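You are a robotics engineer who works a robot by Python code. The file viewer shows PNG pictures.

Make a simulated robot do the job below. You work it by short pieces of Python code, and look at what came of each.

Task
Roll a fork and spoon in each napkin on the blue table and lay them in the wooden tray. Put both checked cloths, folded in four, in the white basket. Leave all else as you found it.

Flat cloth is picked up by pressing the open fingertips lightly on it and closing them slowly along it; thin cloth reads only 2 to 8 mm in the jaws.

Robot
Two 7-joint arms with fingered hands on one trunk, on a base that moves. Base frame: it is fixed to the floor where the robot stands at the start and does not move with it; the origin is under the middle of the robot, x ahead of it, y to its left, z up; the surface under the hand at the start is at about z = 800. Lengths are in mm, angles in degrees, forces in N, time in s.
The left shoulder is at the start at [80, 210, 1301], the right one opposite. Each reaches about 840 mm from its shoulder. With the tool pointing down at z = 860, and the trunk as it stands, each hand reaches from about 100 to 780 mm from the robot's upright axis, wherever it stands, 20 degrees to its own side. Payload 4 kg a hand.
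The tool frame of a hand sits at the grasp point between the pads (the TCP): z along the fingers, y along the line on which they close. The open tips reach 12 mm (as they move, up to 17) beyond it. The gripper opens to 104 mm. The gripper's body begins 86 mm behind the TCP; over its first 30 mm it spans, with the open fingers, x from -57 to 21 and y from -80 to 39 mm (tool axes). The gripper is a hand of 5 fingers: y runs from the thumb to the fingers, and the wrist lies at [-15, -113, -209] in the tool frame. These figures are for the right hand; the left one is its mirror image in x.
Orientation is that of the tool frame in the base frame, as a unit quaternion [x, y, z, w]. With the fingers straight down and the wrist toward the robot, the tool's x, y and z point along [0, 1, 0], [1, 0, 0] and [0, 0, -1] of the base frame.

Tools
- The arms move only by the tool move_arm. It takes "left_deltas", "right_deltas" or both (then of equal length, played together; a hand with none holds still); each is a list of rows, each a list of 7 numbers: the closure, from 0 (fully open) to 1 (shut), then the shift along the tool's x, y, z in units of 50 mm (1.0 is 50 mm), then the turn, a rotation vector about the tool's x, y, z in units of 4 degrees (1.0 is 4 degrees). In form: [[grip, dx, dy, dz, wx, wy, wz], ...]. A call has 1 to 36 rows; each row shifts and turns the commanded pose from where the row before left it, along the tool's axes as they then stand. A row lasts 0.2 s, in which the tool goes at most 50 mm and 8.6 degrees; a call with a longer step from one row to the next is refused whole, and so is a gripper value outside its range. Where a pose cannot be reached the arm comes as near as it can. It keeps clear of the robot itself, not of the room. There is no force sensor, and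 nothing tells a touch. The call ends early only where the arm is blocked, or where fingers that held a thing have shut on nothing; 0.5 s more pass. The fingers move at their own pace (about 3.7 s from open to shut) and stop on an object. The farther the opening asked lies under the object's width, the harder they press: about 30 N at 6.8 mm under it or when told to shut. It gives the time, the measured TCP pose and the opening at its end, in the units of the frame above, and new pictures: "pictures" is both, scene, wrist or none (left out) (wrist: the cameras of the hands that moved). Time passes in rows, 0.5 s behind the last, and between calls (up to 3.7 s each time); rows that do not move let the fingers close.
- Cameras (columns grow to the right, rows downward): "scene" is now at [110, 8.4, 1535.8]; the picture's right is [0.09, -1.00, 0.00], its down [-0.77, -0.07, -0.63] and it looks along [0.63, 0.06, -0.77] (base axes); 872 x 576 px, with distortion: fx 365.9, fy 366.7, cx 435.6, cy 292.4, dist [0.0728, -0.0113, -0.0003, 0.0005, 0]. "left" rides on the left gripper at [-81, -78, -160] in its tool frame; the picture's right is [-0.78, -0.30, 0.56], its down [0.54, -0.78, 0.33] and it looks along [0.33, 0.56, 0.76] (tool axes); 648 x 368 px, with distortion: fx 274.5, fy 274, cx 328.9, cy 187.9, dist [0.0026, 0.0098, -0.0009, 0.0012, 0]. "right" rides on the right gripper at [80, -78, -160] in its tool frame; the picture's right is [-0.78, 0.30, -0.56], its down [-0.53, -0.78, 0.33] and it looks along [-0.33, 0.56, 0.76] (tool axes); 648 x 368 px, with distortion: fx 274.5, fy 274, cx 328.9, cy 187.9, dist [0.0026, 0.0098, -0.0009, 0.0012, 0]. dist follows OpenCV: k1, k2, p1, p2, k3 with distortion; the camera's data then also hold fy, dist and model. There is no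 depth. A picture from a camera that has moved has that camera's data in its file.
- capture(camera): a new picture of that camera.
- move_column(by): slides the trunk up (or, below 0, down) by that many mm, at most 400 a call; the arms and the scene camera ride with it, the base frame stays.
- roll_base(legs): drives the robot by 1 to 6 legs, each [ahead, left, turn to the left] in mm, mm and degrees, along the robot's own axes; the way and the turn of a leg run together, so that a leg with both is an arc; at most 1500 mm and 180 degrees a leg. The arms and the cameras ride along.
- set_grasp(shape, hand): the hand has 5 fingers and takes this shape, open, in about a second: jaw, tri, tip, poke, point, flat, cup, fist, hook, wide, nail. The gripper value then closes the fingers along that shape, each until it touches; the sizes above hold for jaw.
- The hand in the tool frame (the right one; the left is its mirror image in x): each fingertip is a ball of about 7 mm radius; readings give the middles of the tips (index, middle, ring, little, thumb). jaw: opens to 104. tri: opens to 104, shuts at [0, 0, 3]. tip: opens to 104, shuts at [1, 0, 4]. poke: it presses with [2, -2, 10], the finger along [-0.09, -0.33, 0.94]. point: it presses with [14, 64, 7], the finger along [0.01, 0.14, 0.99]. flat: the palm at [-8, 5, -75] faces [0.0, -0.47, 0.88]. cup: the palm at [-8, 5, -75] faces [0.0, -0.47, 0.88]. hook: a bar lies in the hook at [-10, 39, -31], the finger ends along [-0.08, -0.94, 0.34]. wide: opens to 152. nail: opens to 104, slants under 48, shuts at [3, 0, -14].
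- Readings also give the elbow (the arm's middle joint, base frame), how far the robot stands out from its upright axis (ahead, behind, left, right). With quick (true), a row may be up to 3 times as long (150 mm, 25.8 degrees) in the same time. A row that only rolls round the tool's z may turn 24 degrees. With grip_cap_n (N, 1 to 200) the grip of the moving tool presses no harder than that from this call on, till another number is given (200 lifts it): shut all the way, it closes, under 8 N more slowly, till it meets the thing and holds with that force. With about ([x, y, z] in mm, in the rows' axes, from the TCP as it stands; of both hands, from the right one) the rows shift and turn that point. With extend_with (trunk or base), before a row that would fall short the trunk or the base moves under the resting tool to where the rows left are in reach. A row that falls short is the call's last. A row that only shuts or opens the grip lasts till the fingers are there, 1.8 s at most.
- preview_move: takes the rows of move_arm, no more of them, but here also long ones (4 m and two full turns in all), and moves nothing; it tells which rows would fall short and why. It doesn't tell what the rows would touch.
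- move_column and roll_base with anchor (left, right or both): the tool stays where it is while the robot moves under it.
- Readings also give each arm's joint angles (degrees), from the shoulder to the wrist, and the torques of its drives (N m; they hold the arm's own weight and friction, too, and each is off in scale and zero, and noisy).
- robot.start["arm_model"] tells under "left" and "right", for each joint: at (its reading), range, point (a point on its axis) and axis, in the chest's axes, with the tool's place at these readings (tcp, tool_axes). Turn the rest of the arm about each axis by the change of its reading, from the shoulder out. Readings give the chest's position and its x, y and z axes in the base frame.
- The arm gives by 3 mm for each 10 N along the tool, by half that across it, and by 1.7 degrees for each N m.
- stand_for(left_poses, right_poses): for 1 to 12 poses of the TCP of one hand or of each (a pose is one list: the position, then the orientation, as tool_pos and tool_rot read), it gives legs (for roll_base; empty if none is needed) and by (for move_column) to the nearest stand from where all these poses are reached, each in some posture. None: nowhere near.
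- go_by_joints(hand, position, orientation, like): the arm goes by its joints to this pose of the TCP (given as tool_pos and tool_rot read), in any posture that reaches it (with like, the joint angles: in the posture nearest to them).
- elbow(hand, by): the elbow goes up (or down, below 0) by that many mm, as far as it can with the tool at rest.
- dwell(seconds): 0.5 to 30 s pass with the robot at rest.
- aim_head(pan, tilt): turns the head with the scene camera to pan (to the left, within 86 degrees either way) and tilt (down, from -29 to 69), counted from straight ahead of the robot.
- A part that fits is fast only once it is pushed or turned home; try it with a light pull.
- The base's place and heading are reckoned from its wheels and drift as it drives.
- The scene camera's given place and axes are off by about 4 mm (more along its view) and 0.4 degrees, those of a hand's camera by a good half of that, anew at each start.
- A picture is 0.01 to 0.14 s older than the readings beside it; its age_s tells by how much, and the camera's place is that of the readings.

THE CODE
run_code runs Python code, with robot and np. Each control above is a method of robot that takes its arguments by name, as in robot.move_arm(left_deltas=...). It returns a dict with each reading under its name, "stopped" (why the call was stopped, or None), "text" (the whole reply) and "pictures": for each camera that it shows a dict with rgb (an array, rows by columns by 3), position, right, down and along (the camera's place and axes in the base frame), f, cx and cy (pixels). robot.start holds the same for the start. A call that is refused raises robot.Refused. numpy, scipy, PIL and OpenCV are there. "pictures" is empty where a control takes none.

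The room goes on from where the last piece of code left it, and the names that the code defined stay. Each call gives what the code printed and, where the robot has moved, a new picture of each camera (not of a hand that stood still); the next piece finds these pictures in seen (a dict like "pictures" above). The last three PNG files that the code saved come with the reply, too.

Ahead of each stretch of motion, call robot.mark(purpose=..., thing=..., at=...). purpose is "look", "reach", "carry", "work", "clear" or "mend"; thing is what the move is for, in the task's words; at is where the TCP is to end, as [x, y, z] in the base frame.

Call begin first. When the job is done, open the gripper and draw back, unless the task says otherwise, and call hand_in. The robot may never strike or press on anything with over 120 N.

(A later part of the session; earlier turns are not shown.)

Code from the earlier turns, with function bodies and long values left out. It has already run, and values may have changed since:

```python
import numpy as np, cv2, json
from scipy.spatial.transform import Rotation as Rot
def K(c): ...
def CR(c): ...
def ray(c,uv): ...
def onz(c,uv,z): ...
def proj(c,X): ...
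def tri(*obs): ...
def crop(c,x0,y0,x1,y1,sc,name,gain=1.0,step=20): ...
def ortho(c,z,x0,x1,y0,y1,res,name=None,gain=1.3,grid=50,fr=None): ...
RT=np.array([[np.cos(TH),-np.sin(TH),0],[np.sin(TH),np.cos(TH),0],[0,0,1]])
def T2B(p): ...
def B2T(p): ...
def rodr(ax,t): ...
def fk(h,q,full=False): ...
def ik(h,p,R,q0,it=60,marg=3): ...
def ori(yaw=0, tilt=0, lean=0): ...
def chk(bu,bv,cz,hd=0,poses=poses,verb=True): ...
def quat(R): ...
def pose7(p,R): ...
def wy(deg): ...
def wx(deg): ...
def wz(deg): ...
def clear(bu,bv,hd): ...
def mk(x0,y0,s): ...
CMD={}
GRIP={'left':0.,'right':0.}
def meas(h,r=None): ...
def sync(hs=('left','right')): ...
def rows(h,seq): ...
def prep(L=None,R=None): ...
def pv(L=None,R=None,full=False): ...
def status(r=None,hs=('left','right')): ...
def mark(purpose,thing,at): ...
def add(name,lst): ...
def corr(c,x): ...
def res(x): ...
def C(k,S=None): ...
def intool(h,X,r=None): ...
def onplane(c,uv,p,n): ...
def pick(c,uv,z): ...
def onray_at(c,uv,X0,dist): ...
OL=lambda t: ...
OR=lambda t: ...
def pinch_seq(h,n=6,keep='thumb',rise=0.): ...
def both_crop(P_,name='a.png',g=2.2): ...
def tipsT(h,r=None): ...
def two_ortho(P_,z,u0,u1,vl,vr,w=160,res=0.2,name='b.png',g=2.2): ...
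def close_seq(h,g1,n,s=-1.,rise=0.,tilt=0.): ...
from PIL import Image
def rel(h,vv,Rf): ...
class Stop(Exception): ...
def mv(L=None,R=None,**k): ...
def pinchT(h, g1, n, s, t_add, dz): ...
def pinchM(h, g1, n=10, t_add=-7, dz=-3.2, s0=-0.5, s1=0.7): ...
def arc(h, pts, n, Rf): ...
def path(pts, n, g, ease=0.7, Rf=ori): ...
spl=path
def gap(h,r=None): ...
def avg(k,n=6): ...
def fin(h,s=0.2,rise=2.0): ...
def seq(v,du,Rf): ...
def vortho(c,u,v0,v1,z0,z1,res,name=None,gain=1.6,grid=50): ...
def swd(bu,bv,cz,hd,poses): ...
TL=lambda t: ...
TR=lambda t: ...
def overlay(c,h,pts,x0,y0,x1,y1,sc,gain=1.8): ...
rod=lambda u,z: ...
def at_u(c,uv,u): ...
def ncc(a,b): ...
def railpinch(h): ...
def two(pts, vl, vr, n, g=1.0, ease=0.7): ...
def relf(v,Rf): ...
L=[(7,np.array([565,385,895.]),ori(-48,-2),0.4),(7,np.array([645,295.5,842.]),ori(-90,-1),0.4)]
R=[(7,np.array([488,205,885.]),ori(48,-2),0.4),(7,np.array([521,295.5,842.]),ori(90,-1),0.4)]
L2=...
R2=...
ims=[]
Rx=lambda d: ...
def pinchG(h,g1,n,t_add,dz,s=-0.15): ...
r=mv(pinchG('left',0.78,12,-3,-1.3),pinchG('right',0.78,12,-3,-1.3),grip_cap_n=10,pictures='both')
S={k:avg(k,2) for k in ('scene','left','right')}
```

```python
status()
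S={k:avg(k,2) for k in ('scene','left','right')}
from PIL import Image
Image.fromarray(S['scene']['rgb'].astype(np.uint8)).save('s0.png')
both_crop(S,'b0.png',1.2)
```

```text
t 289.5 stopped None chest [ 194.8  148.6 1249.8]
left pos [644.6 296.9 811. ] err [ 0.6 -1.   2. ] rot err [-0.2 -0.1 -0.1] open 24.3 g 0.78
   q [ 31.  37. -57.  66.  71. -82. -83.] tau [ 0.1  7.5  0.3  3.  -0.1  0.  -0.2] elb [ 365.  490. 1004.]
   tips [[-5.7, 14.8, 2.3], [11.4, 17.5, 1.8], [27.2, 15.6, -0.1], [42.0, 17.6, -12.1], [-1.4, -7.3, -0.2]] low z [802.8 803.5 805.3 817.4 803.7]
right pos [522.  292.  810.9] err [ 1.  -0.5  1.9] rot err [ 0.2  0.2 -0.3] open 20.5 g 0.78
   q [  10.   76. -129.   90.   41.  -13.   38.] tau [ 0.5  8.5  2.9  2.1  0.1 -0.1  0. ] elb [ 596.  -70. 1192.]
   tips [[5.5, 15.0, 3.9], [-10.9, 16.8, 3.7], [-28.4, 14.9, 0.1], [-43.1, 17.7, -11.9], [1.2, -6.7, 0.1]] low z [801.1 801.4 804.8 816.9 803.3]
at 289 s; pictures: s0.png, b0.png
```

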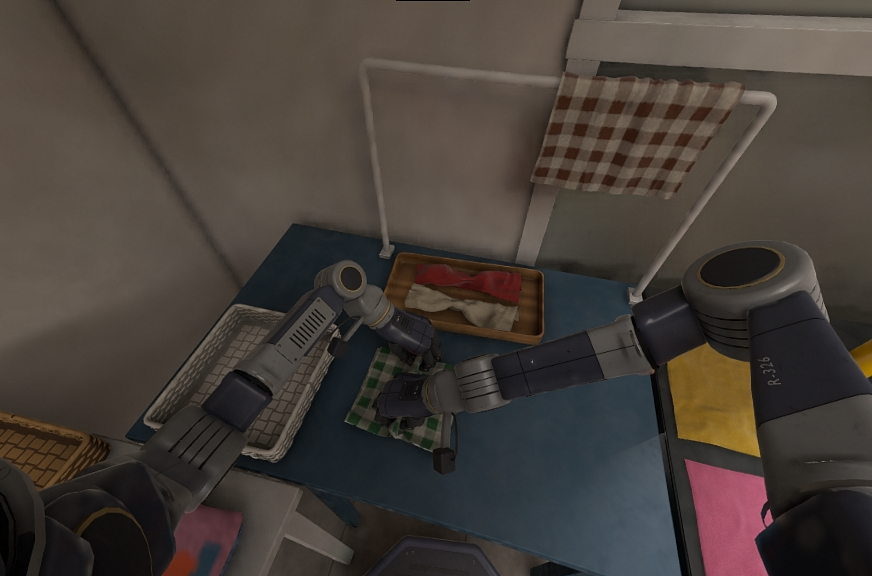

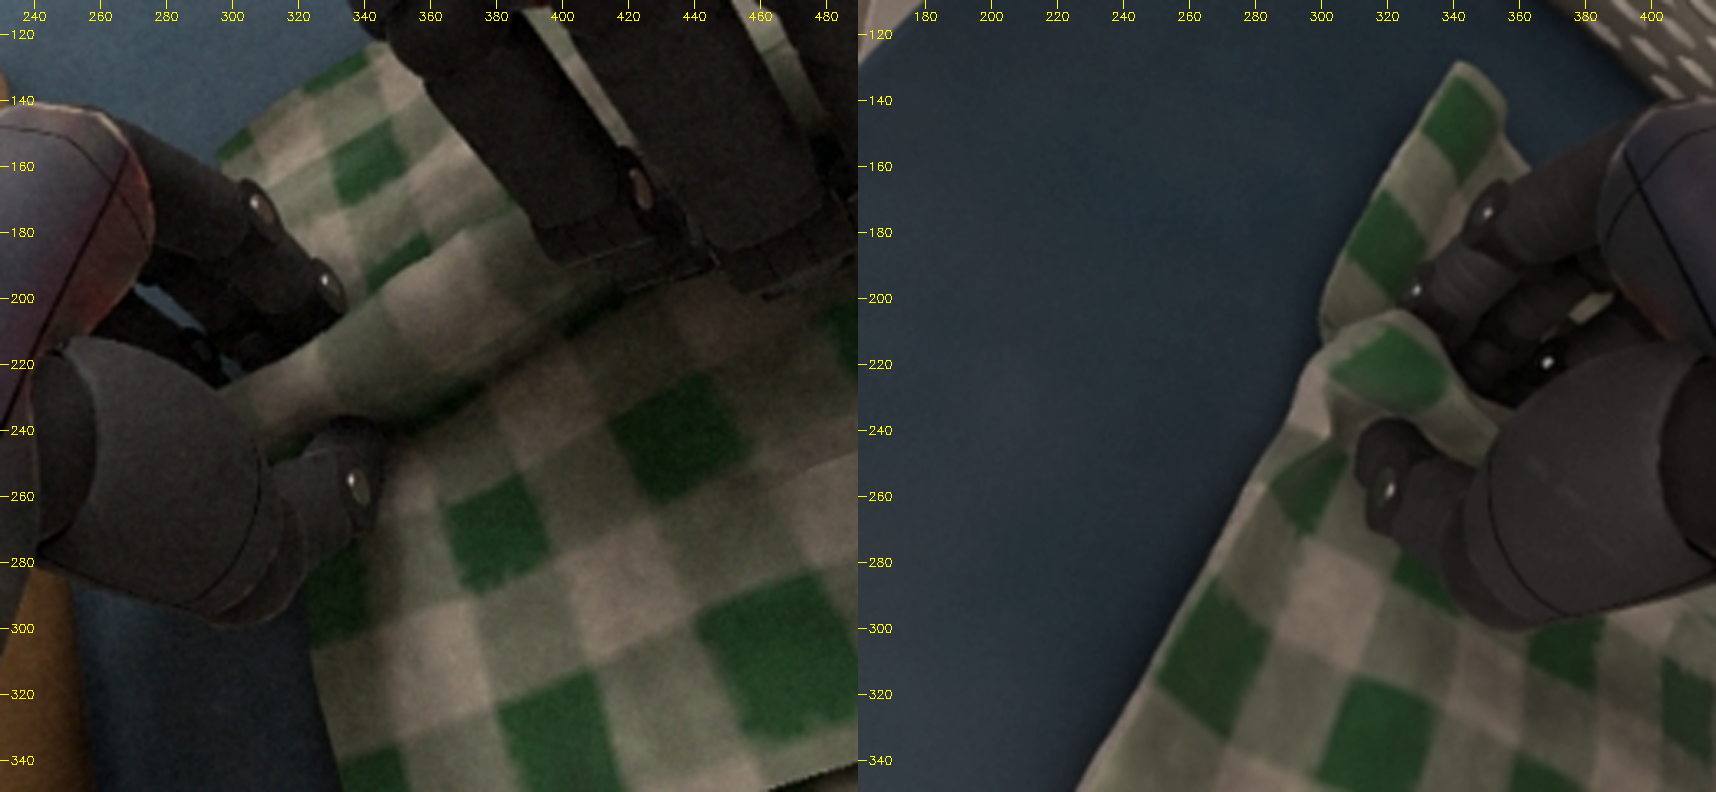

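```python
mark('work','green checked cloth',[582,295,830])
L=fin('left',0,2.0);R=fin('right',0,2.0)
for s in (L,R):
    p,Rm,g=s[-1]
    s+= [(p+[0,0,d],Rm,1) for d in (4,10,18)]
mv(L,R,grip_cap_n=13)
status();print(gap('left'),gap('right'))
S={k:avg(k,2) for k in ('scene','left','right')}
both_crop(S,'b0.png',1.4)
```

```text
NOTE ["left joints allow a turn about the tool's z of: [110.0, -120.0]", "right joints allow a turn about the tool's z of: [170.0, -20.0]"]
t 291.8 stopped None chest [ 195.9  149.5 1249.7]
left pos [644.  299.1 828. ] err [-0.   1.2 -1. ] rot err [ 0.1  0.1 -0.1] open 12.4 g 1
   q [ 32.  38. -57.  69.  71. -84. -81.] tau [-0.7  9.5  1.6  5.1  0.9  0.2 -0.1] elb [ 365.  494. 1006.]
   tips [[-5.9, 12.1, 3.2], [10.9, 11.7, 2.8], [26.3, 8.6, 0.7], [41.9, 11.6, -12.3], [-0.7, -3.4, 0.9]] low z [818.6 819.  820.9 834.  819.9]
right pos [521.1 292.  828.6] err [ 0.1 -0.5 -0.4] rot err [ 0.   0.2 -0.3] open 7.8 g 1
   q [  10.   80. -129.   93.   43.  -14.   39.] tau [ 0.8  9.4  5.3  2.6 -0.1  0.5  0.1] elb [ 599.  -70. 1207.]
   tips [[5.7, 12.2, 4.3], [-9.8, 10.6, 3.2], [-28.1, 8.0, 1.0], [-43.5, 8.6, -12.6], [0.3, -3.9, 1.4]] low z [818.2 819.1 821.1 834.6 819.9]
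t 291.8 stopped None chest [ 195.9  149.5 1249.7]
left pos [644.  299.1 828. ] err [-0.   1.2 -1. ] rot err [ 0.1  0.1 -0.1] open 12.4 g 1
   q [ 32.  38. -57.  69.  71. -84. -81.] tau [-0.7  9.5  1.6  5.1  0.9  0.2 -0.1] elb [ 365.  494. 1006.]
   tips [[-5.9, 12.1, 3.2], [10.9, 11.7, 2.8], [26.3, 8.6, 0.7], [41.9, 11.6, -12.3], [-0.7, -3.4, 0.9]] low z [818.6 819.  820.9 834.  819.9]
right pos [521.1 292.  828.6] err [ 0.1 -0.5 -0.4] rot err [ 0.   0.2 -0.3] open 7.8 g 1
   q [  10.   80. -129.   93.   43.  -14.   39.] tau [ 0.8  9.4  5.3  2.6 -0.1  0.5  0.1] elb [ 599.  -70. 1207.]
   tips [[5.7, 12.2, 4.3], [-9.8, 10.6, 3.2], [-28.1, 8.0, 1.0], [-43.5, 8.6, -12.6], [0.3, -3.9, 1.4]] low z [818.2 819.1 821.1 834.6 819.9]
[16.5 19.1] [17.2 17.8]
at 292 s; pictures: scene, right, left, b0.png
```

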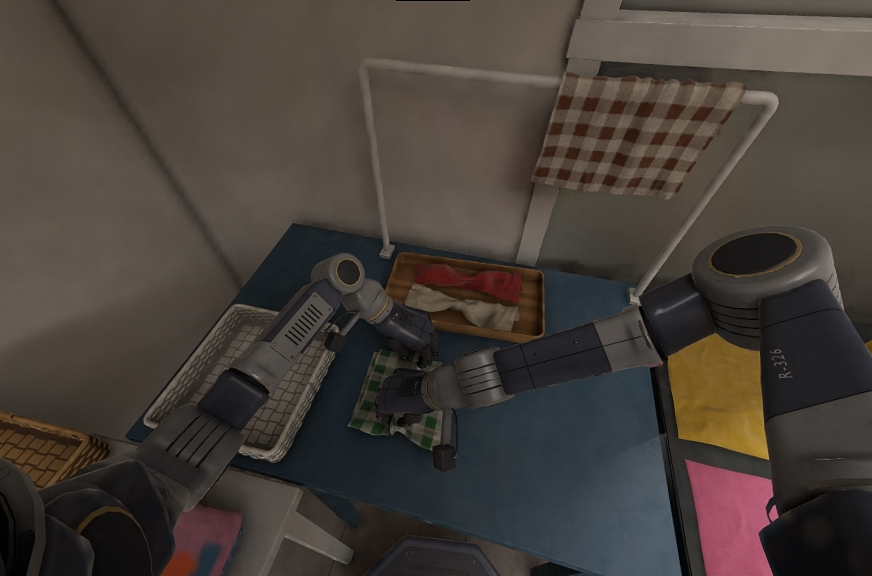

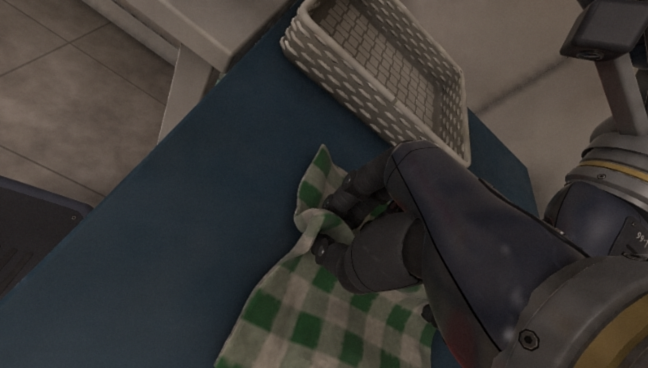

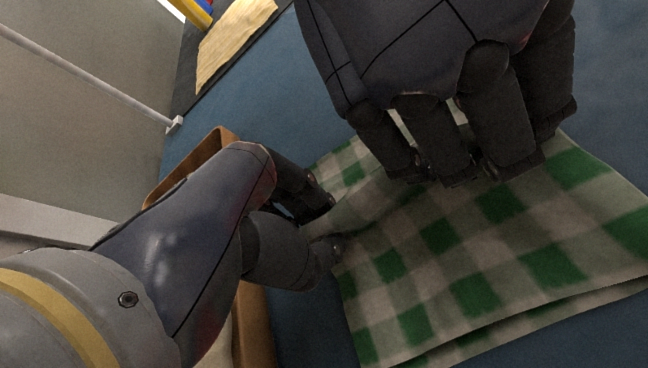

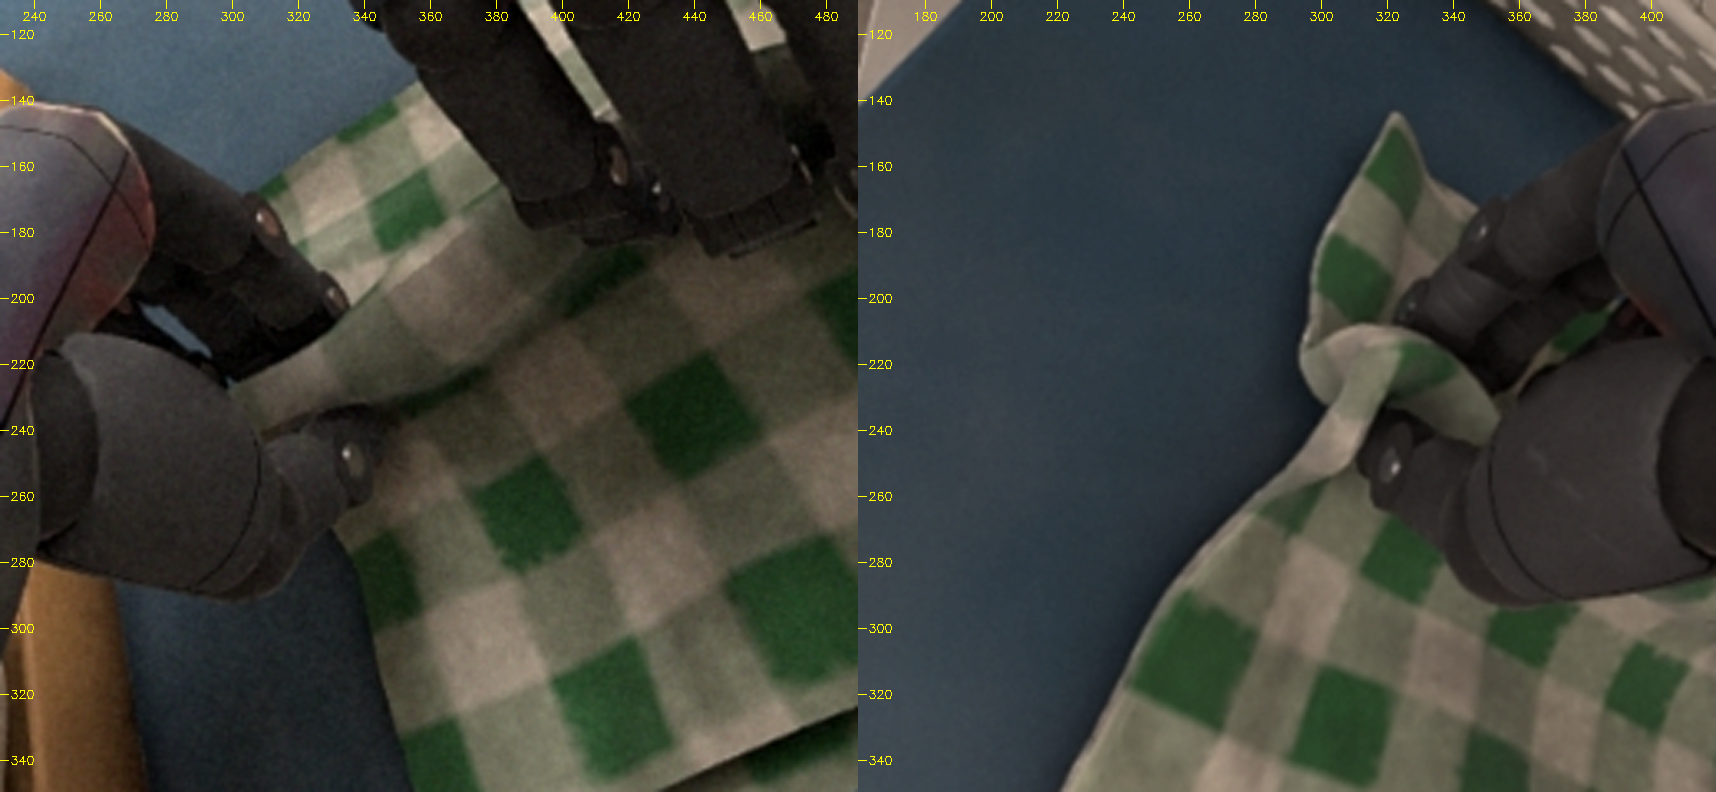

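```python
Image.fromarray(np.clip(cv2.resize(S['left']['rgb'],None,fx=2.6,fy=2.6,interpolation=cv2.INTER_CUBIC).astype(float)*1.5,0,255).astype(np.uint8)).save('l0.png')
a=ortho(C('left',S),805,470,720,140,460,0.4,None,1.5,50,T2B)
b=ortho(C('scene',S),805,470,720,140,460,0.4,None,1.8,50,T2B)
Image.fromarray(np.hstack([a,b])).save('o0.png')
```

```text
at 292 s; pictures: l0.png, o0.png
```

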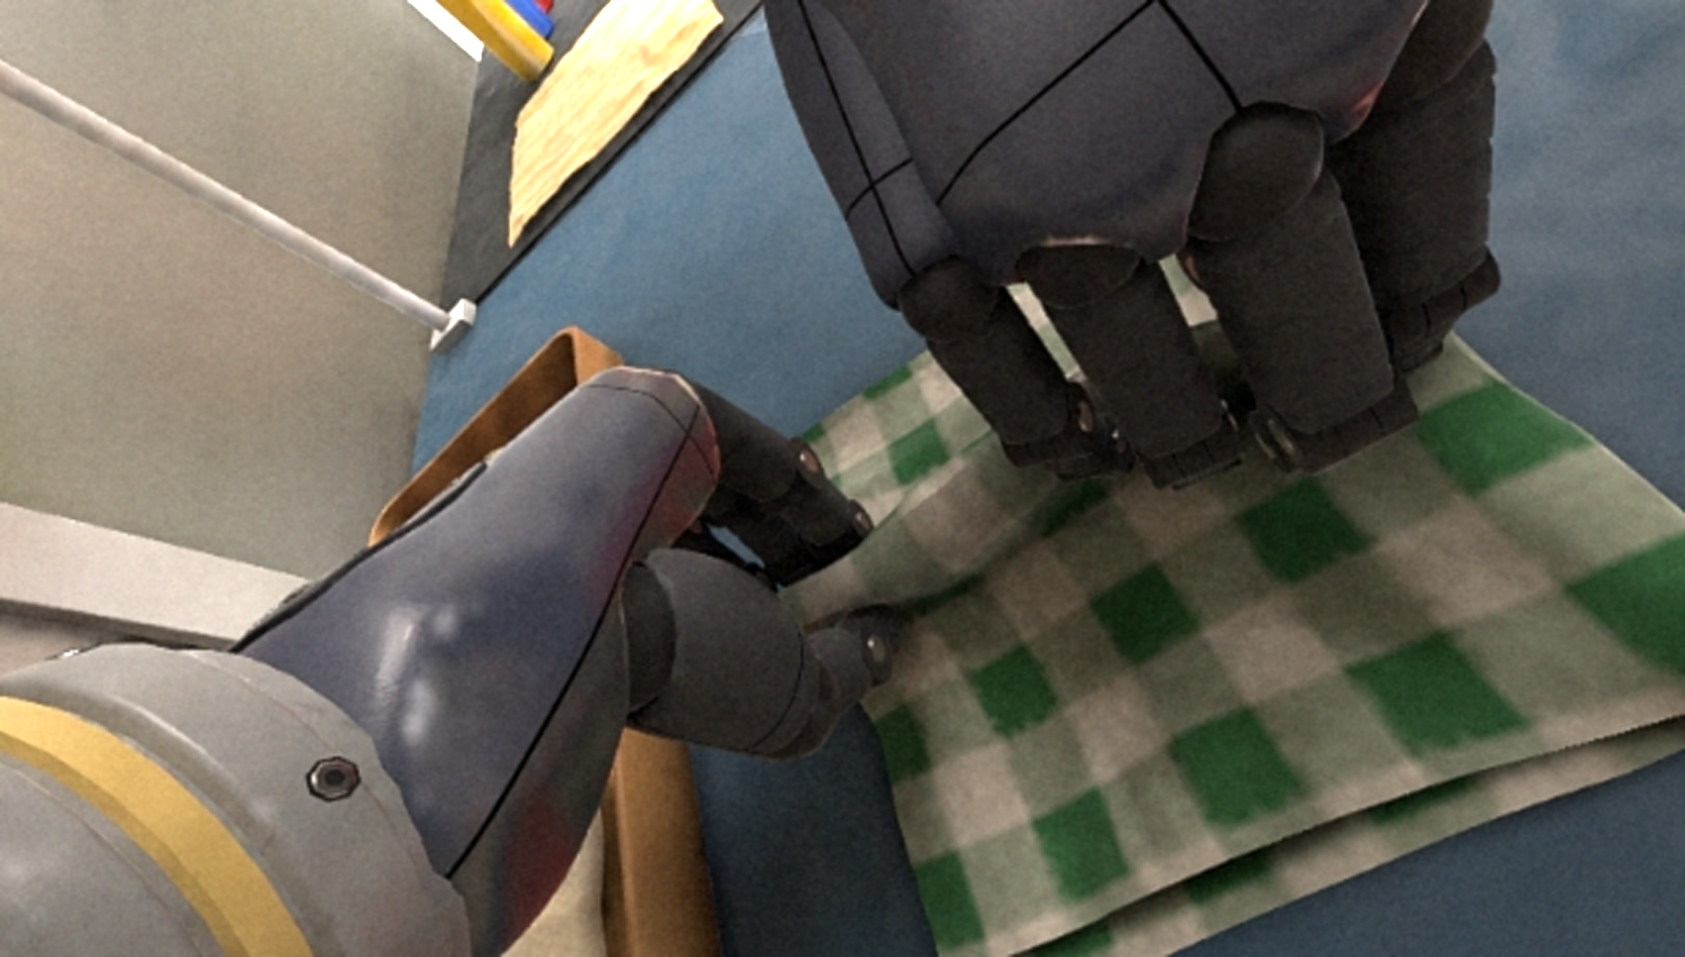

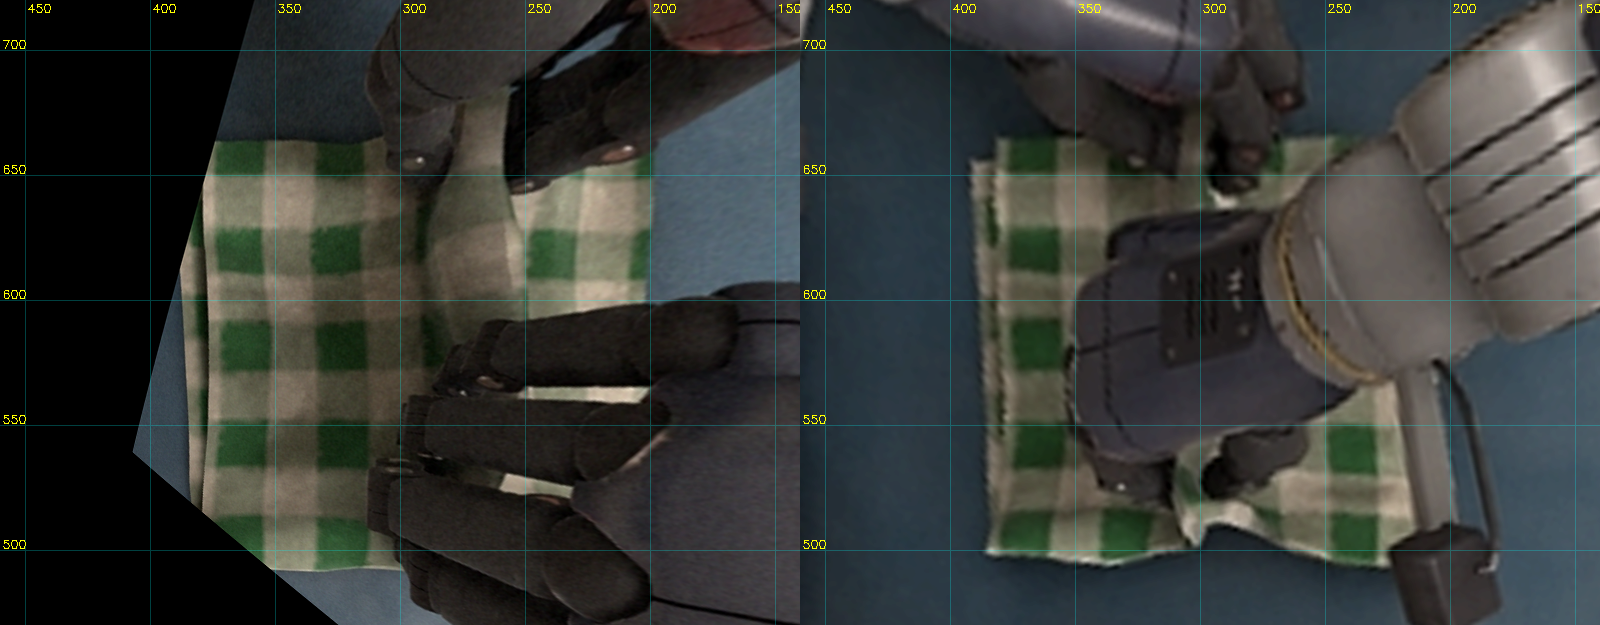

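```python
mark('work','green checked cloth',[582,305,935])
pl,pr=CMD['left'][0],CMD['right'][0]
L=spl([(*pl,-90,-4),(645,300,880,-90,-3),(645,305,935,-90,-2)],9,1.)
R=spl([(*pr,90,-4),(520,297,880,90,-6),(520,304,935,90,-8)],9,1.)
mv(L,R,grip_cap_n=13)
print(gap('left'),gap('right'))
S={k:avg(k,2) for k in ('scene','left','right')}
def up(k,f=2.2,g=1.5): return np.clip(cv2.resize(S[k]['rgb'],None,fx=f,fy=f,interpolation=cv2.INTER_CUBIC).astype(float)*g,0,255).astype(np.uint8)
Image.fromarray(np.vstack([up('left',2),up('right',2)])).save('l0.png')
```

```text
NOTE ["left joints allow a turn about the tool's z of: [120.0, -130.0]", "right joints allow a turn about the tool's z of: [150.0, -10.0]"]
t 294.1 stopped None chest [ 196.   149.5 1250.4]
left pos [644.8 305.7 934.4] err [-0.2  0.7 -0.6] rot err [ 0.   0.2 -0.2] open 9.7 g 1.0
   q [ 32.  46. -54.  80.  75. -94. -67.] tau [-0.7 10.   1.8  4.   0.8  0.4 -0.1] elb [ 391.  515. 1035.]
   tips [[-6.2, 11.5, 3.6], [10.9, 11.7, 2.8], [27.2, 7.7, -0.7], [42.2, 10.0, -12.1], [-1.3, -3.8, 0.4]] low z [924.2 925.  928.3 939.7 926.9]
right pos [520.8 303.6 934.2] err [ 0.8 -0.4 -0.8] rot err [-0.1 -0.1 -0.1] open 6.5 g 1.0
   q [  11.   97. -124.  105.   52.  -13.   43.] tau [0.5 9.8 4.9 1.6 0.1 0.7 0. ] elb [ 597.  -77. 1297.]
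   tips [[5.2, 11.8, 3.6], [-11.7, 9.4, 3.8], [-27.5, 5.7, -0.8], [-43.0, 8.2, -12.1], [0.3, -3.9, 1.4]] low z [925.2 924.8 928.8 940.4 925.3]
[16.4 19.9] [16.6 18.1]
at 295 s; pictures: scene, right, left, l0.png
```

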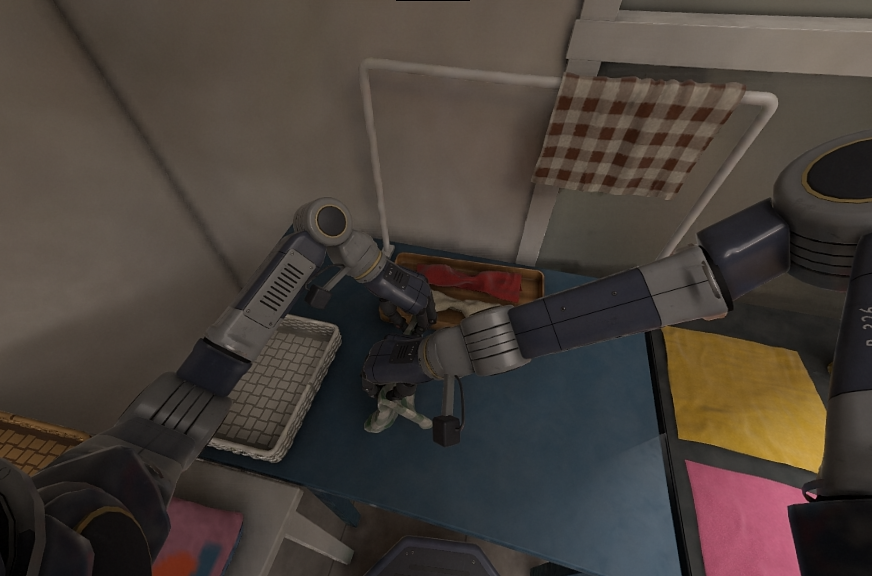

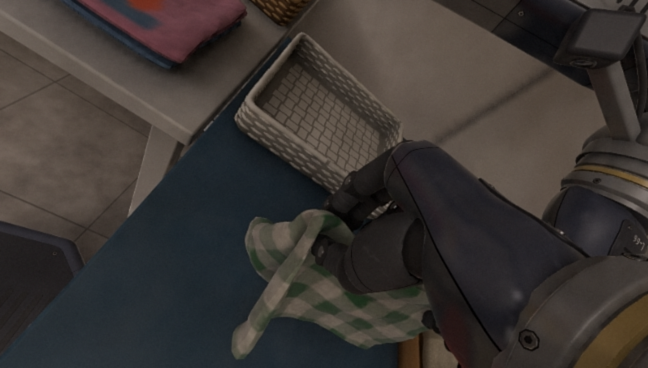

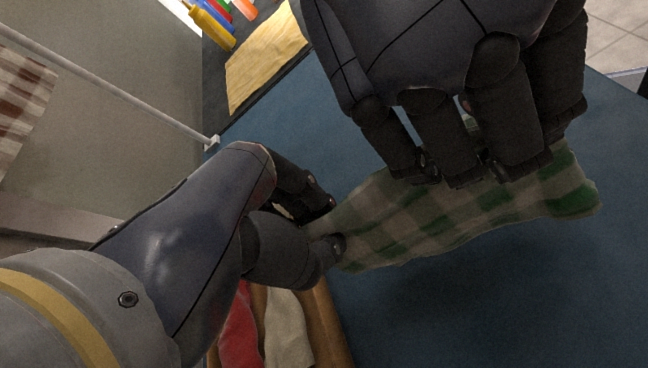

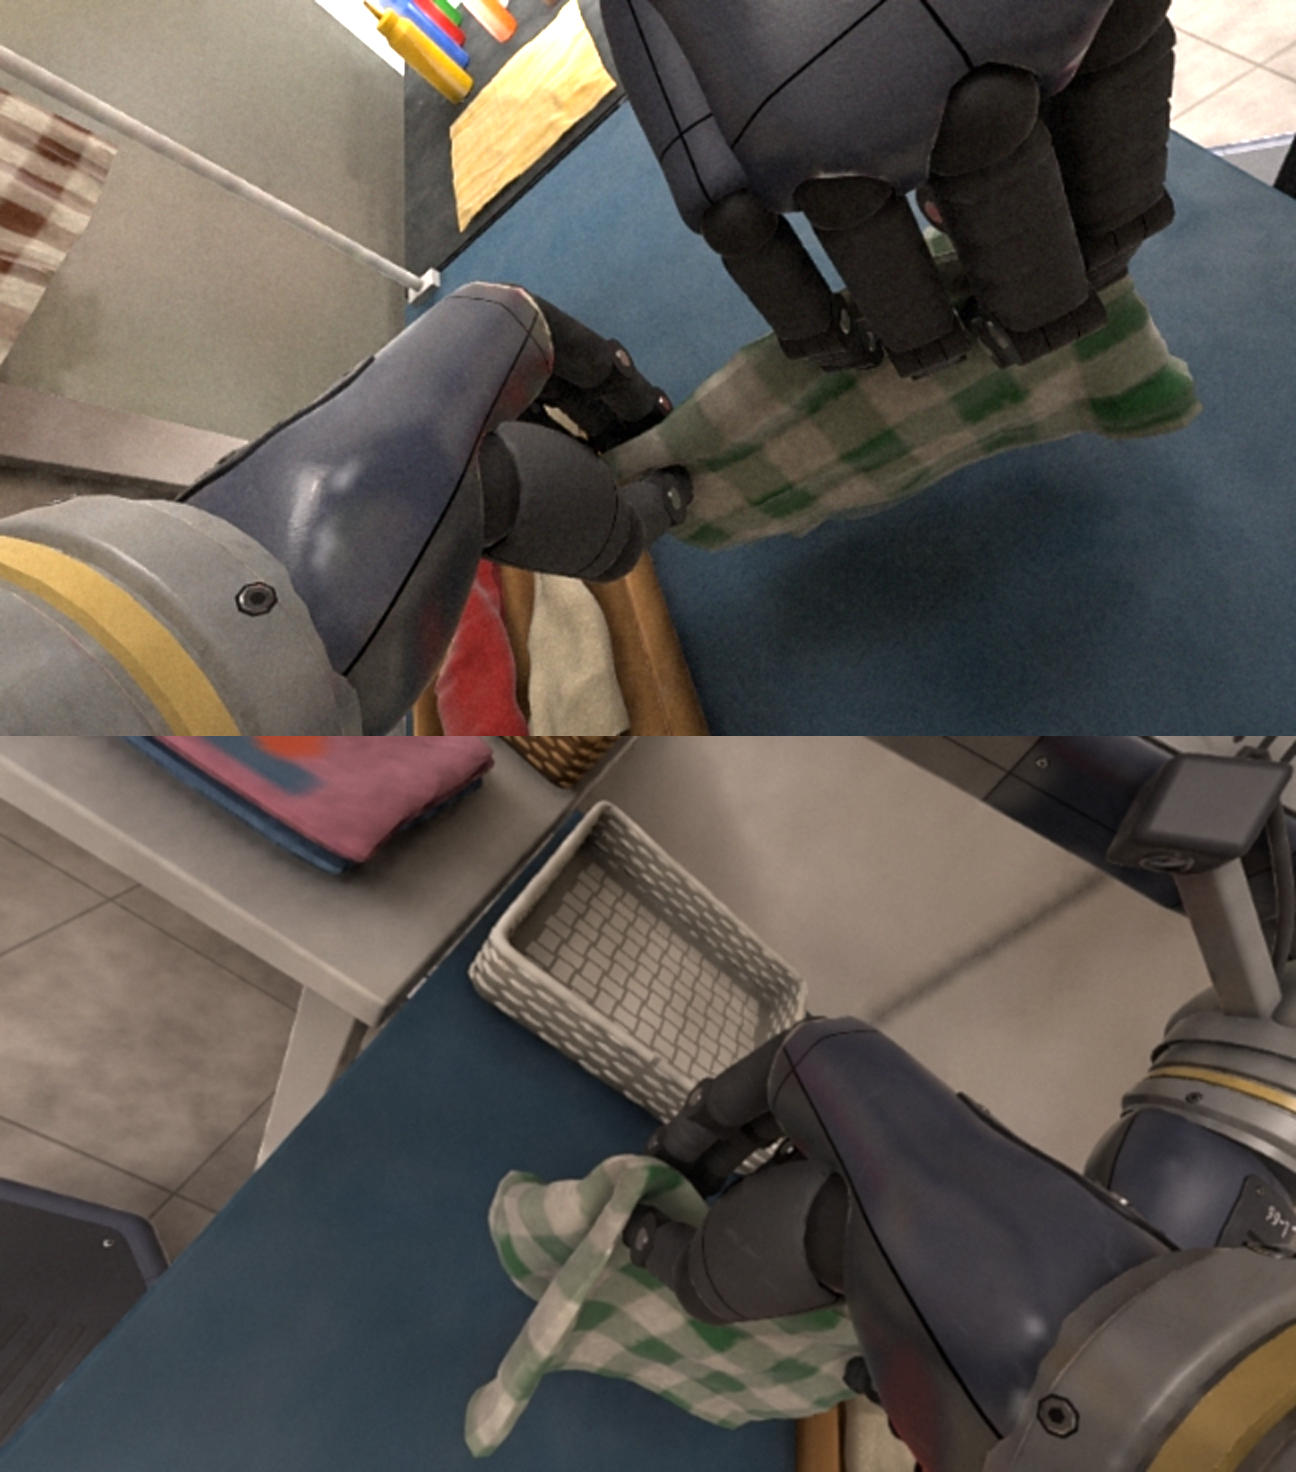

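```python
a=crop(S['scene'],340,370,470,460,7,None,2.0,step=10)
b=crop(S['right'],200,190,450,368,3.6,None,2.0,step=20)
h=max(a.shape[0],b.shape[0]);pad=lambda x:np.pad(x,((0,h-x.shape[0]),(0,0),(0,0)))
Image.fromarray(np.hstack([pad(a),pad(b)])).save('c0.png')
crop(S['left'],300,110,630,300,4.5,'c1.png',2.2,step=20)
```

```text
at 295 s; pictures: c0.png, c1.png
```

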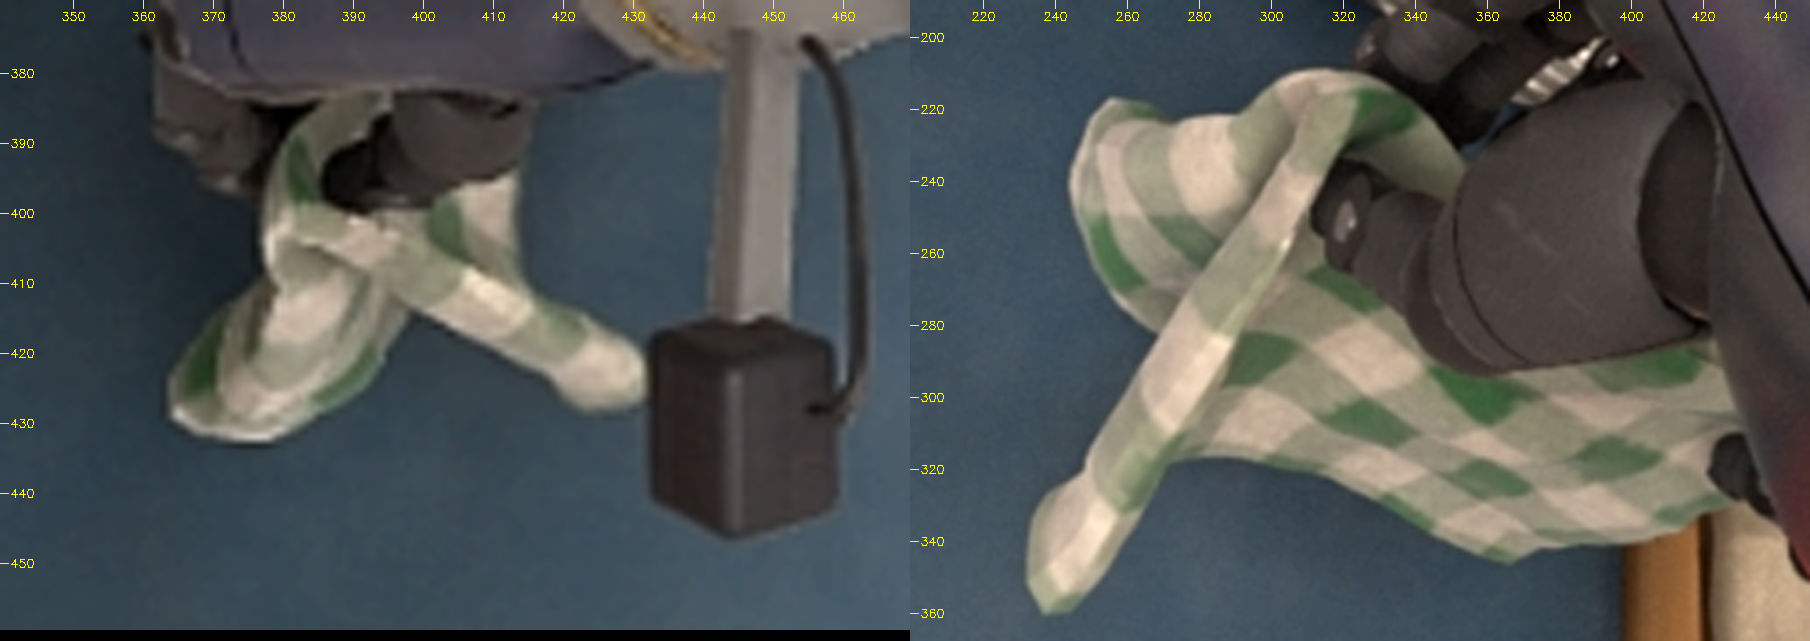

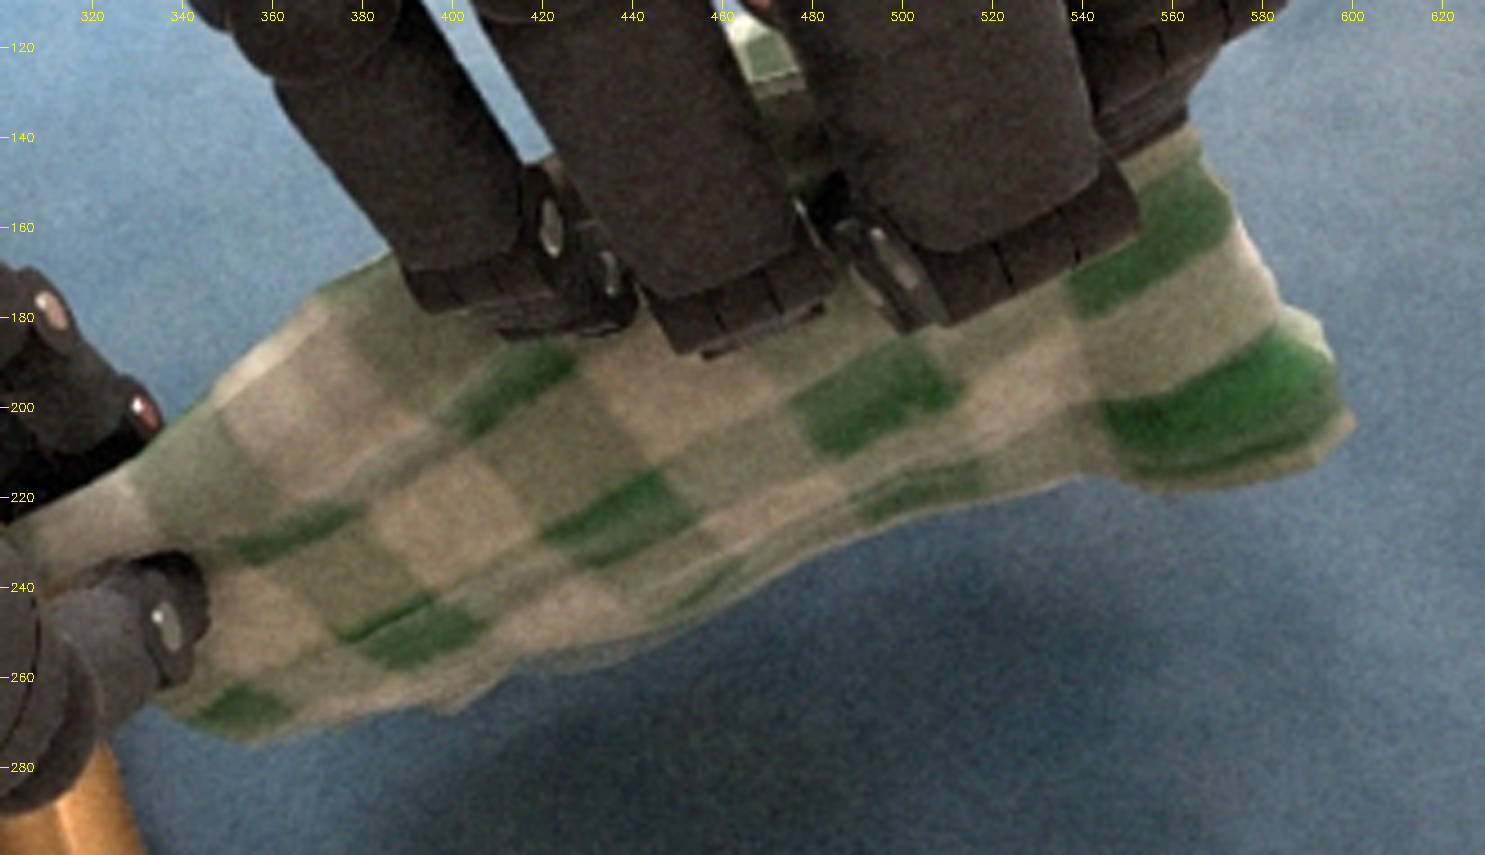

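```python
cs,cl,cr=C('scene',S),C('left',S),C('right',S)
def T3(*o):
    X,e=tri(*o);return B2T(X).round(1),e
print('right-half near corner',T3((cs,(431,424)),(cr,(238,358))))
print('left-half near corner',T3((cs,(364,429)),(cr,(256,218))),T3((cs,(364,429)),(cl,(600,203))),T3((cr,(256,218)),(cl,(600,203))))
print('fold top',T3((cs,(379,403)),(cr,(312,212))))
for uv in [(366,345),(300,317),(420,332)]:
    d=RT.T@ray(cr,uv)[0];P=B2T(cr['position'])
    print(uv,[ (P+d*(z-P[2])/d[2]).round(0) for z in (850,840,830)])
for uv in [(355,274),(400,267),(500,225),(560,218)]:
    d=RT.T@ray(cl,uv)[0];P=B2T(cl['position'])
    print(uv,[ (P+d*(z-P[2])/d[2]).round(0) for z in (850,840,830)])
ortho(cs,850,380,720,430,740,0.4,'o0.png',1.8,50,T2B);
```

```text
right-half near corner (array([535.8, 236.3, 812. ]), [0.7, 0.7])
left-half near corner (array([488.9, 342.7, 845.8]), [0.6, 0.6]) (array([488. , 340.9, 849. ]), [1.0, 1.0]) (array([488.8, 340.4, 849.9]), [0.2, 0.2])
fold top (array([499.4, 307.8, 947.7]), [0.4, 0.4])
(366, 345) [array([644., 278., 850.]), array([653., 282., 840.]), array([662., 285., 830.])]
(300, 317) [array([564., 276., 850.]), array([569., 279., 840.]), array([574., 282., 830.])]
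(420, 332) [array([725., 318., 850.]), array([738., 323., 840.]), array([750., 328., 830.])]
(355, 274) [array([676., 305., 850.]), array([681., 302., 840.]), array([686., 298., 830.])]
(400, 267) [array([632., 319., 850.]), array([635., 316., 840.]), array([638., 313., 830.])]
(500, 225) [array([546., 325., 850.]), array([545., 322., 840.]), array([544., 319., 830.])]
(560, 218) [array([512., 338., 850.]), array([510., 336., 840.]), array([508., 334., 830.])]
at 295 s; pictures: o0.png
```

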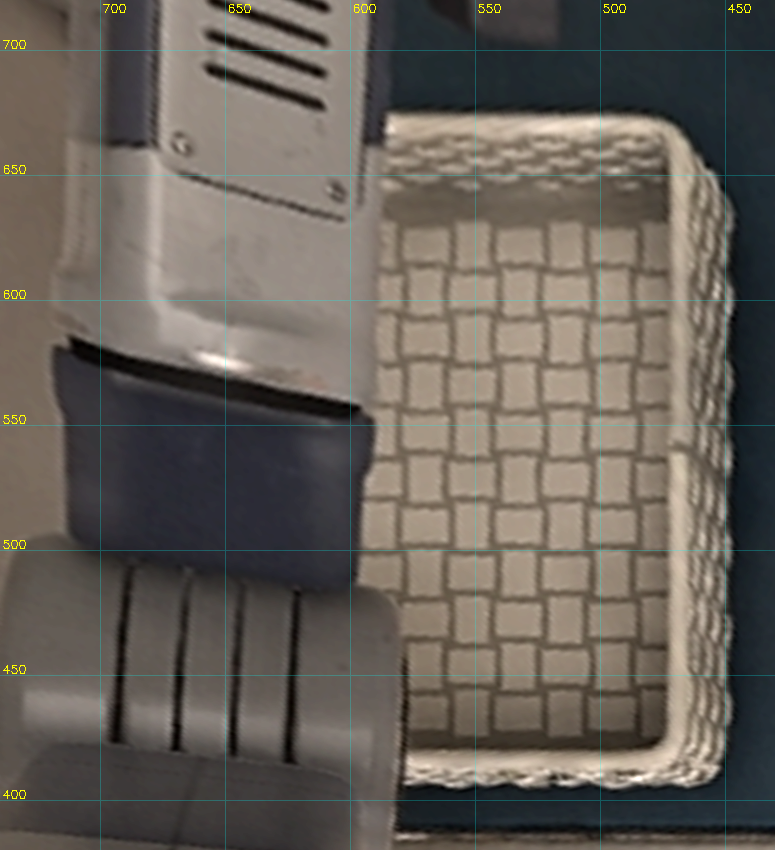

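```python
d=RT.T@ray(cs,(431,424))[0];P=B2T(cs['position'])
for z in (870,860,850,840,830):
    X=P+d*(z-P[2])/d[2];print(X.round(0),np.linalg.norm(X-[499.4,307.8,947.7]).round(0))
print('corner line',at_u(cs,(50,0),996).round(0),at_u(cs,(245,285),996).round(0),at_u(cr,(470,112),996).round(0))
for tR in (-20,-10,0,10):
  for tL in (-20,):
    pl,pr=CMD['left'][0],CMD['right'][0]
    L=spl([(*pl,-90,-2),(615,390,905,-90,-8),(602,470,885,-90,-15),(600,540,868,-90,tL),(600,600,838,-90,tL),(600,635,830,-90,tL)],20,1.)
    R=spl([(*pr,90,-8),(490,390,905,90,-8),(477,470,885,90,(tR-8)/2),(475,540,868,90,tR),(475,600,838,90,tR),(475,635,830,90,tR)],20,1.)
    print('---',tR,tL);pv(L,R)
```

```text
[515. 231. 870.] 110.0
[519. 232. 860.] 117.0
[522. 233. 850.] 125.0
[525. 234. 840.] 133.0
[529. 235. 830.] 142.0
corner line [ 996. 1087. 1250.] [ 996. 1058.  440.] [ 996. 1128.  840.]
--- -20 -20
left_deltas 20 max step 23.8 2.1
right_deltas 20 max step 23.9 2.5
left hand would fall short: row 17, 18, 19, 20 (row 17: joint 4 at its end (1 is at the shoulder); short by 17.0 mm and 0.0 degrees; the last pose is in reach with the trunk moved by -150.0 mm; with extend_with the robot looks for a place from which the rows are in reach)
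left fingertips at the last pose, as now bent (base frame): [[733.0, 450.0, 830.0], [750.0, 446.0, 831.0], [767.0, 447.0, 833.0], [782.0, 445.0, 845.0], [742.0, 465.0, 829.0]]
right fingertips at the last pose, as now bent (base frame): [[621.0, 505.0, 830.0], [636.0, 500.0, 829.0], [651.0, 490.0, 832.0], [665.0, 484.0, 844.0], [620.0, 489.0, 827.0]]
--- -10 -20
left_deltas 20 max step 23.8 2.1
right_deltas 20 max step 23.9 0.4
left hand would fall short: row 17, 18, 19, 20 (row 17: joint 4 at its end (1 is at the shoulder); short by 17.0 mm and 0.0 degrees; the last pose is in reach with the trunk moved by -150.0 mm; with extend_with the robot looks for a place from which the rows are in reach)
right hand would fall short: row 19, 20 (row 19: joint 4 at its end (1 is at the shoulder); short by 6.0 mm and 0.0 degrees; the last pose is in reach with the trunk moved by -200.0 mm; with extend_with the robot looks for a place from which the rows are in reach)
left fingertips at the last pose, as now bent (base frame): [[733.0, 450.0, 830.0], [750.0, 446.0, 831.0], [767.0, 447.0, 833.0], [782.0, 445.0, 845.0], [742.0, 465.0, 829.0]]
right fingertips at the last pose, as now bent (base frame): [[621.0, 506.0, 828.0], [636.0, 500.0, 827.0], [651.0, 491.0, 831.0], [665.0, 487.0, 843.0], [620.0, 489.0, 828.0]]
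--- 0 -20
left_deltas 20 max step 23.8 2.1
right_deltas 20 max step 23.9 1.7
left hand would fall short: row 17, 18, 19, 20 (row 17: joint 4 at its end (1 is at the shoulder); short by 17.0 mm and 0.0 degrees; the last pose is in reach with the trunk moved by -150.0 mm; with extend_with the robot looks for a place from which the rows are in reach)
right hand would fall short: row 17, 18, 19, 20 (row 17: joint 4 at its end (1 is at the shoulder); short by 6.0 mm and 0.0 degrees; the last pose is in reach with the trunk moved by -200.0 mm; with extend_with the robot looks for a place from which the rows are in reach)
left fingertips at the last pose, as now bent (base frame): [[733.0, 450.0, 830.0], [750.0, 446.0, 831.0], [767.0, 447.0, 833.0], [782.0, 445.0, 845.0], [742.0, 465.0, 829.0]]
right fingertips at the last pose, as now bent (base frame): [[620.0, 505.0, 826.0], [635.0, 499.0, 826.0], [651.0, 491.0, 830.0], [666.0, 489.0, 842.0], [620.0, 489.0, 829.0]]
--- 10 -20
left_deltas 20 max step 23.8 2.1
right_deltas 20 max step 23.9 3.7
left hand would fall short: row 17, 18, 19, 20 (row 17: joint 4 at its end (1 is at the shoulder); short by 17.0 mm and 0.0 degrees; the last pose is in reach with the trunk moved by -150.0 mm; with extend_with the robot looks for a place from which the rows are in reach)
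right hand would fall short: row 16, 17, 18, 19, 20 (row 16: joint 4 at its end (1 is at the shoulder); short by 20.0 mm and 0.0 degrees; no clear posture reaches the last pose from here; it does with the base 71.0 mm ahead and 71.0 to the left and the trunk moved by -300.0; with extend_with the robot looks for a place from which the rows are in reach)
left fingertips at the last pose, as now bent (base frame): [[733.0, 450.0, 830.0], [750.0, 446.0, 831.0], [767.0, 447.0, 833.0], [782.0, 445.0, 845.0], [742.0, 465.0, 829.0]]
right fingertips at the last pose, as now bent (base frame): [[620.0, 504.0, 824.0], [635.0, 498.0, 824.0], [651.0, 491.0, 829.0], [666.0, 491.0, 840.0], [620.0, 488.0, 829.0]]
at 295 s; pictures: scene
```

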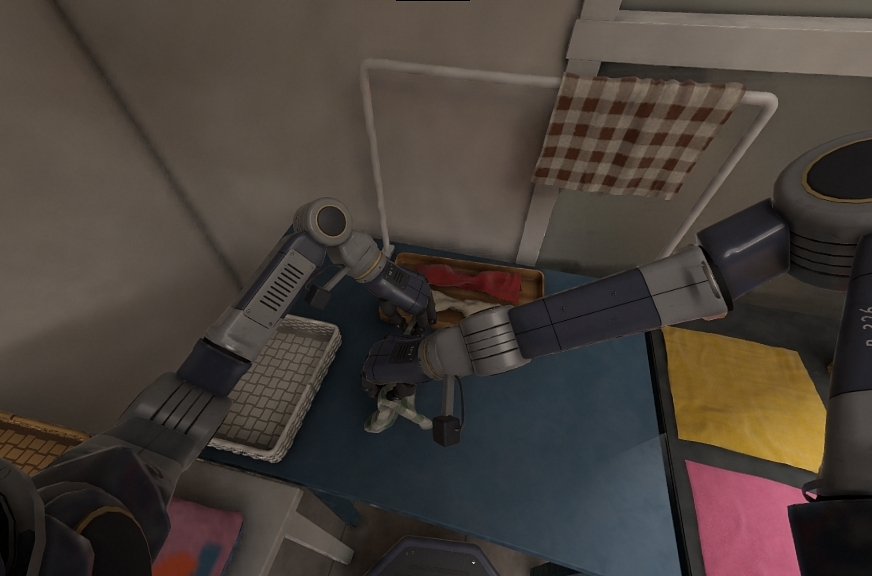

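```python
for tL,tR in ((0,-10),(-5,-12),(5,-5),(-10,-15)):
    pl,pr=CMD['left'][0],CMD['right'][0]
    L=spl([(*pl,-90,-2),(612,390,905,-90,-2),(598,470,884,-90,tL),(597,540,864,-90,tL),(597,605,829,-90,tL),(597,638,826,-90,tL+5)],20,1.)
    R=spl([(*pr,90,-8),(487,390,905,90,-8),(473,470,884,90,(tR-8)/2),(472,540,864,90,tR),(472,605,829,90,tR),(472,638,826,90,tR-5)],20,1.)
    print('---',tR,tL);pv(L,R)
for cz in (1250,1200,1150,1100):
    ps=[('left',str((v,t)),(597,v,828),ori(-90,t)) for v,t in ((605,-20),(605,-10),(605,0),(638,-10),(638,0))]+[('right',str((v,t)),(472,v,828),ori(90,t)) for v,t in ((605,15),(605,0),(605,-10),(638,0),(638,-10))]
    print(cz,np.round(chk(196,149.5,cz,8.5,ps,False)))
```

```text
--- -10 0
left_deltas 20 max step 24.3 2.1
right_deltas 20 max step 24.3 2.1
right hand would fall short: row 19, 20 (row 19: joint 4 at its end (1 is at the shoulder); short by 5.0 mm and 1.0 degrees; the last pose is in reach with the trunk moved by -200.0 mm; with extend_with the robot looks for a place from which the rows are in reach)
left fingertips at the last pose, as now bent (base frame): [[732.0, 455.0, 821.0], [748.0, 451.0, 822.0], [764.0, 450.0, 825.0], [778.0, 443.0, 837.0], [740.0, 469.0, 826.0]]
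right fingertips at the last pose, as now bent (base frame): [[619.0, 509.0, 825.0], [634.0, 503.0, 824.0], [649.0, 494.0, 827.0], [663.0, 489.0, 839.0], [618.0, 493.0, 824.0]]
--- -12 -5
left_deltas 20 max step 24.3 2.1
right_deltas 20 max step 24.3 2.1
right hand would fall short: row 20 (row 20: joint 4 at its end (1 is at the shoulder); short by 8.0 mm and 1.0 degrees; the last pose is in reach with the trunk moved by -200.0 mm; with extend_with the robot looks for a place from which the rows are in reach)
left fingertips at the last pose, as now bent (base frame): [[732.0, 455.0, 822.0], [748.0, 450.0, 823.0], [764.0, 450.0, 826.0], [778.0, 444.0, 838.0], [740.0, 469.0, 826.0]]
right fingertips at the last pose, as now bent (base frame): [[619.0, 509.0, 825.0], [634.0, 504.0, 825.0], [649.0, 494.0, 827.0], [663.0, 489.0, 839.0], [618.0, 493.0, 823.0]]
--- -5 5
left_deltas 20 max step 24.3 2.8
right_deltas 20 max step 24.3 2.1
right hand would fall short: row 18, 19, 20 (row 18: joint 4 at its end (1 is at the shoulder); short by 8.0 mm and 1.0 degrees; the last pose is in reach with the trunk moved by -200.0 mm; with extend_with the robot looks for a place from which the rows are in reach)
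left fingertips at the last pose, as now bent (base frame): [[732.0, 455.0, 820.0], [748.0, 451.0, 821.0], [764.0, 450.0, 824.0], [778.0, 442.0, 836.0], [740.0, 469.0, 827.0]]
right fingertips at the last pose, as now bent (base frame): [[619.0, 509.0, 824.0], [634.0, 503.0, 823.0], [649.0, 494.0, 827.0], [663.0, 490.0, 839.0], [618.0, 492.0, 824.0]]
--- -15 -10
left_deltas 20 max step 24.3 3.3
right_deltas 20 max step 24.3 2.1
every row is in reach
left fingertips at the last pose, as now bent (base frame): [[731.0, 454.0, 823.0], [748.0, 450.0, 824.0], [764.0, 450.0, 826.0], [779.0, 445.0, 839.0], [740.0, 469.0, 825.0]]
right fingertips at the last pose, as now bent (base frame): [[619.0, 509.0, 826.0], [634.0, 503.0, 825.0], [649.0, 494.0, 828.0], [663.0, 488.0, 840.0], [618.0, 493.0, 823.0]]
1250 [12.  0.  0.  6.  0. 39.  8.  0. 31. 14.]
1200 [ 0.  0.  0.  0.  0. 29.  0.  0. 19.  0.]
1150 [ 0.  0.  0.  0.  0. 22.  0.  0. 10.  0.]
1100 [ 0.  0.  0.  0.  0. 19.  0.  0.  4.  0.]
at 295 s; pictures: scene
```

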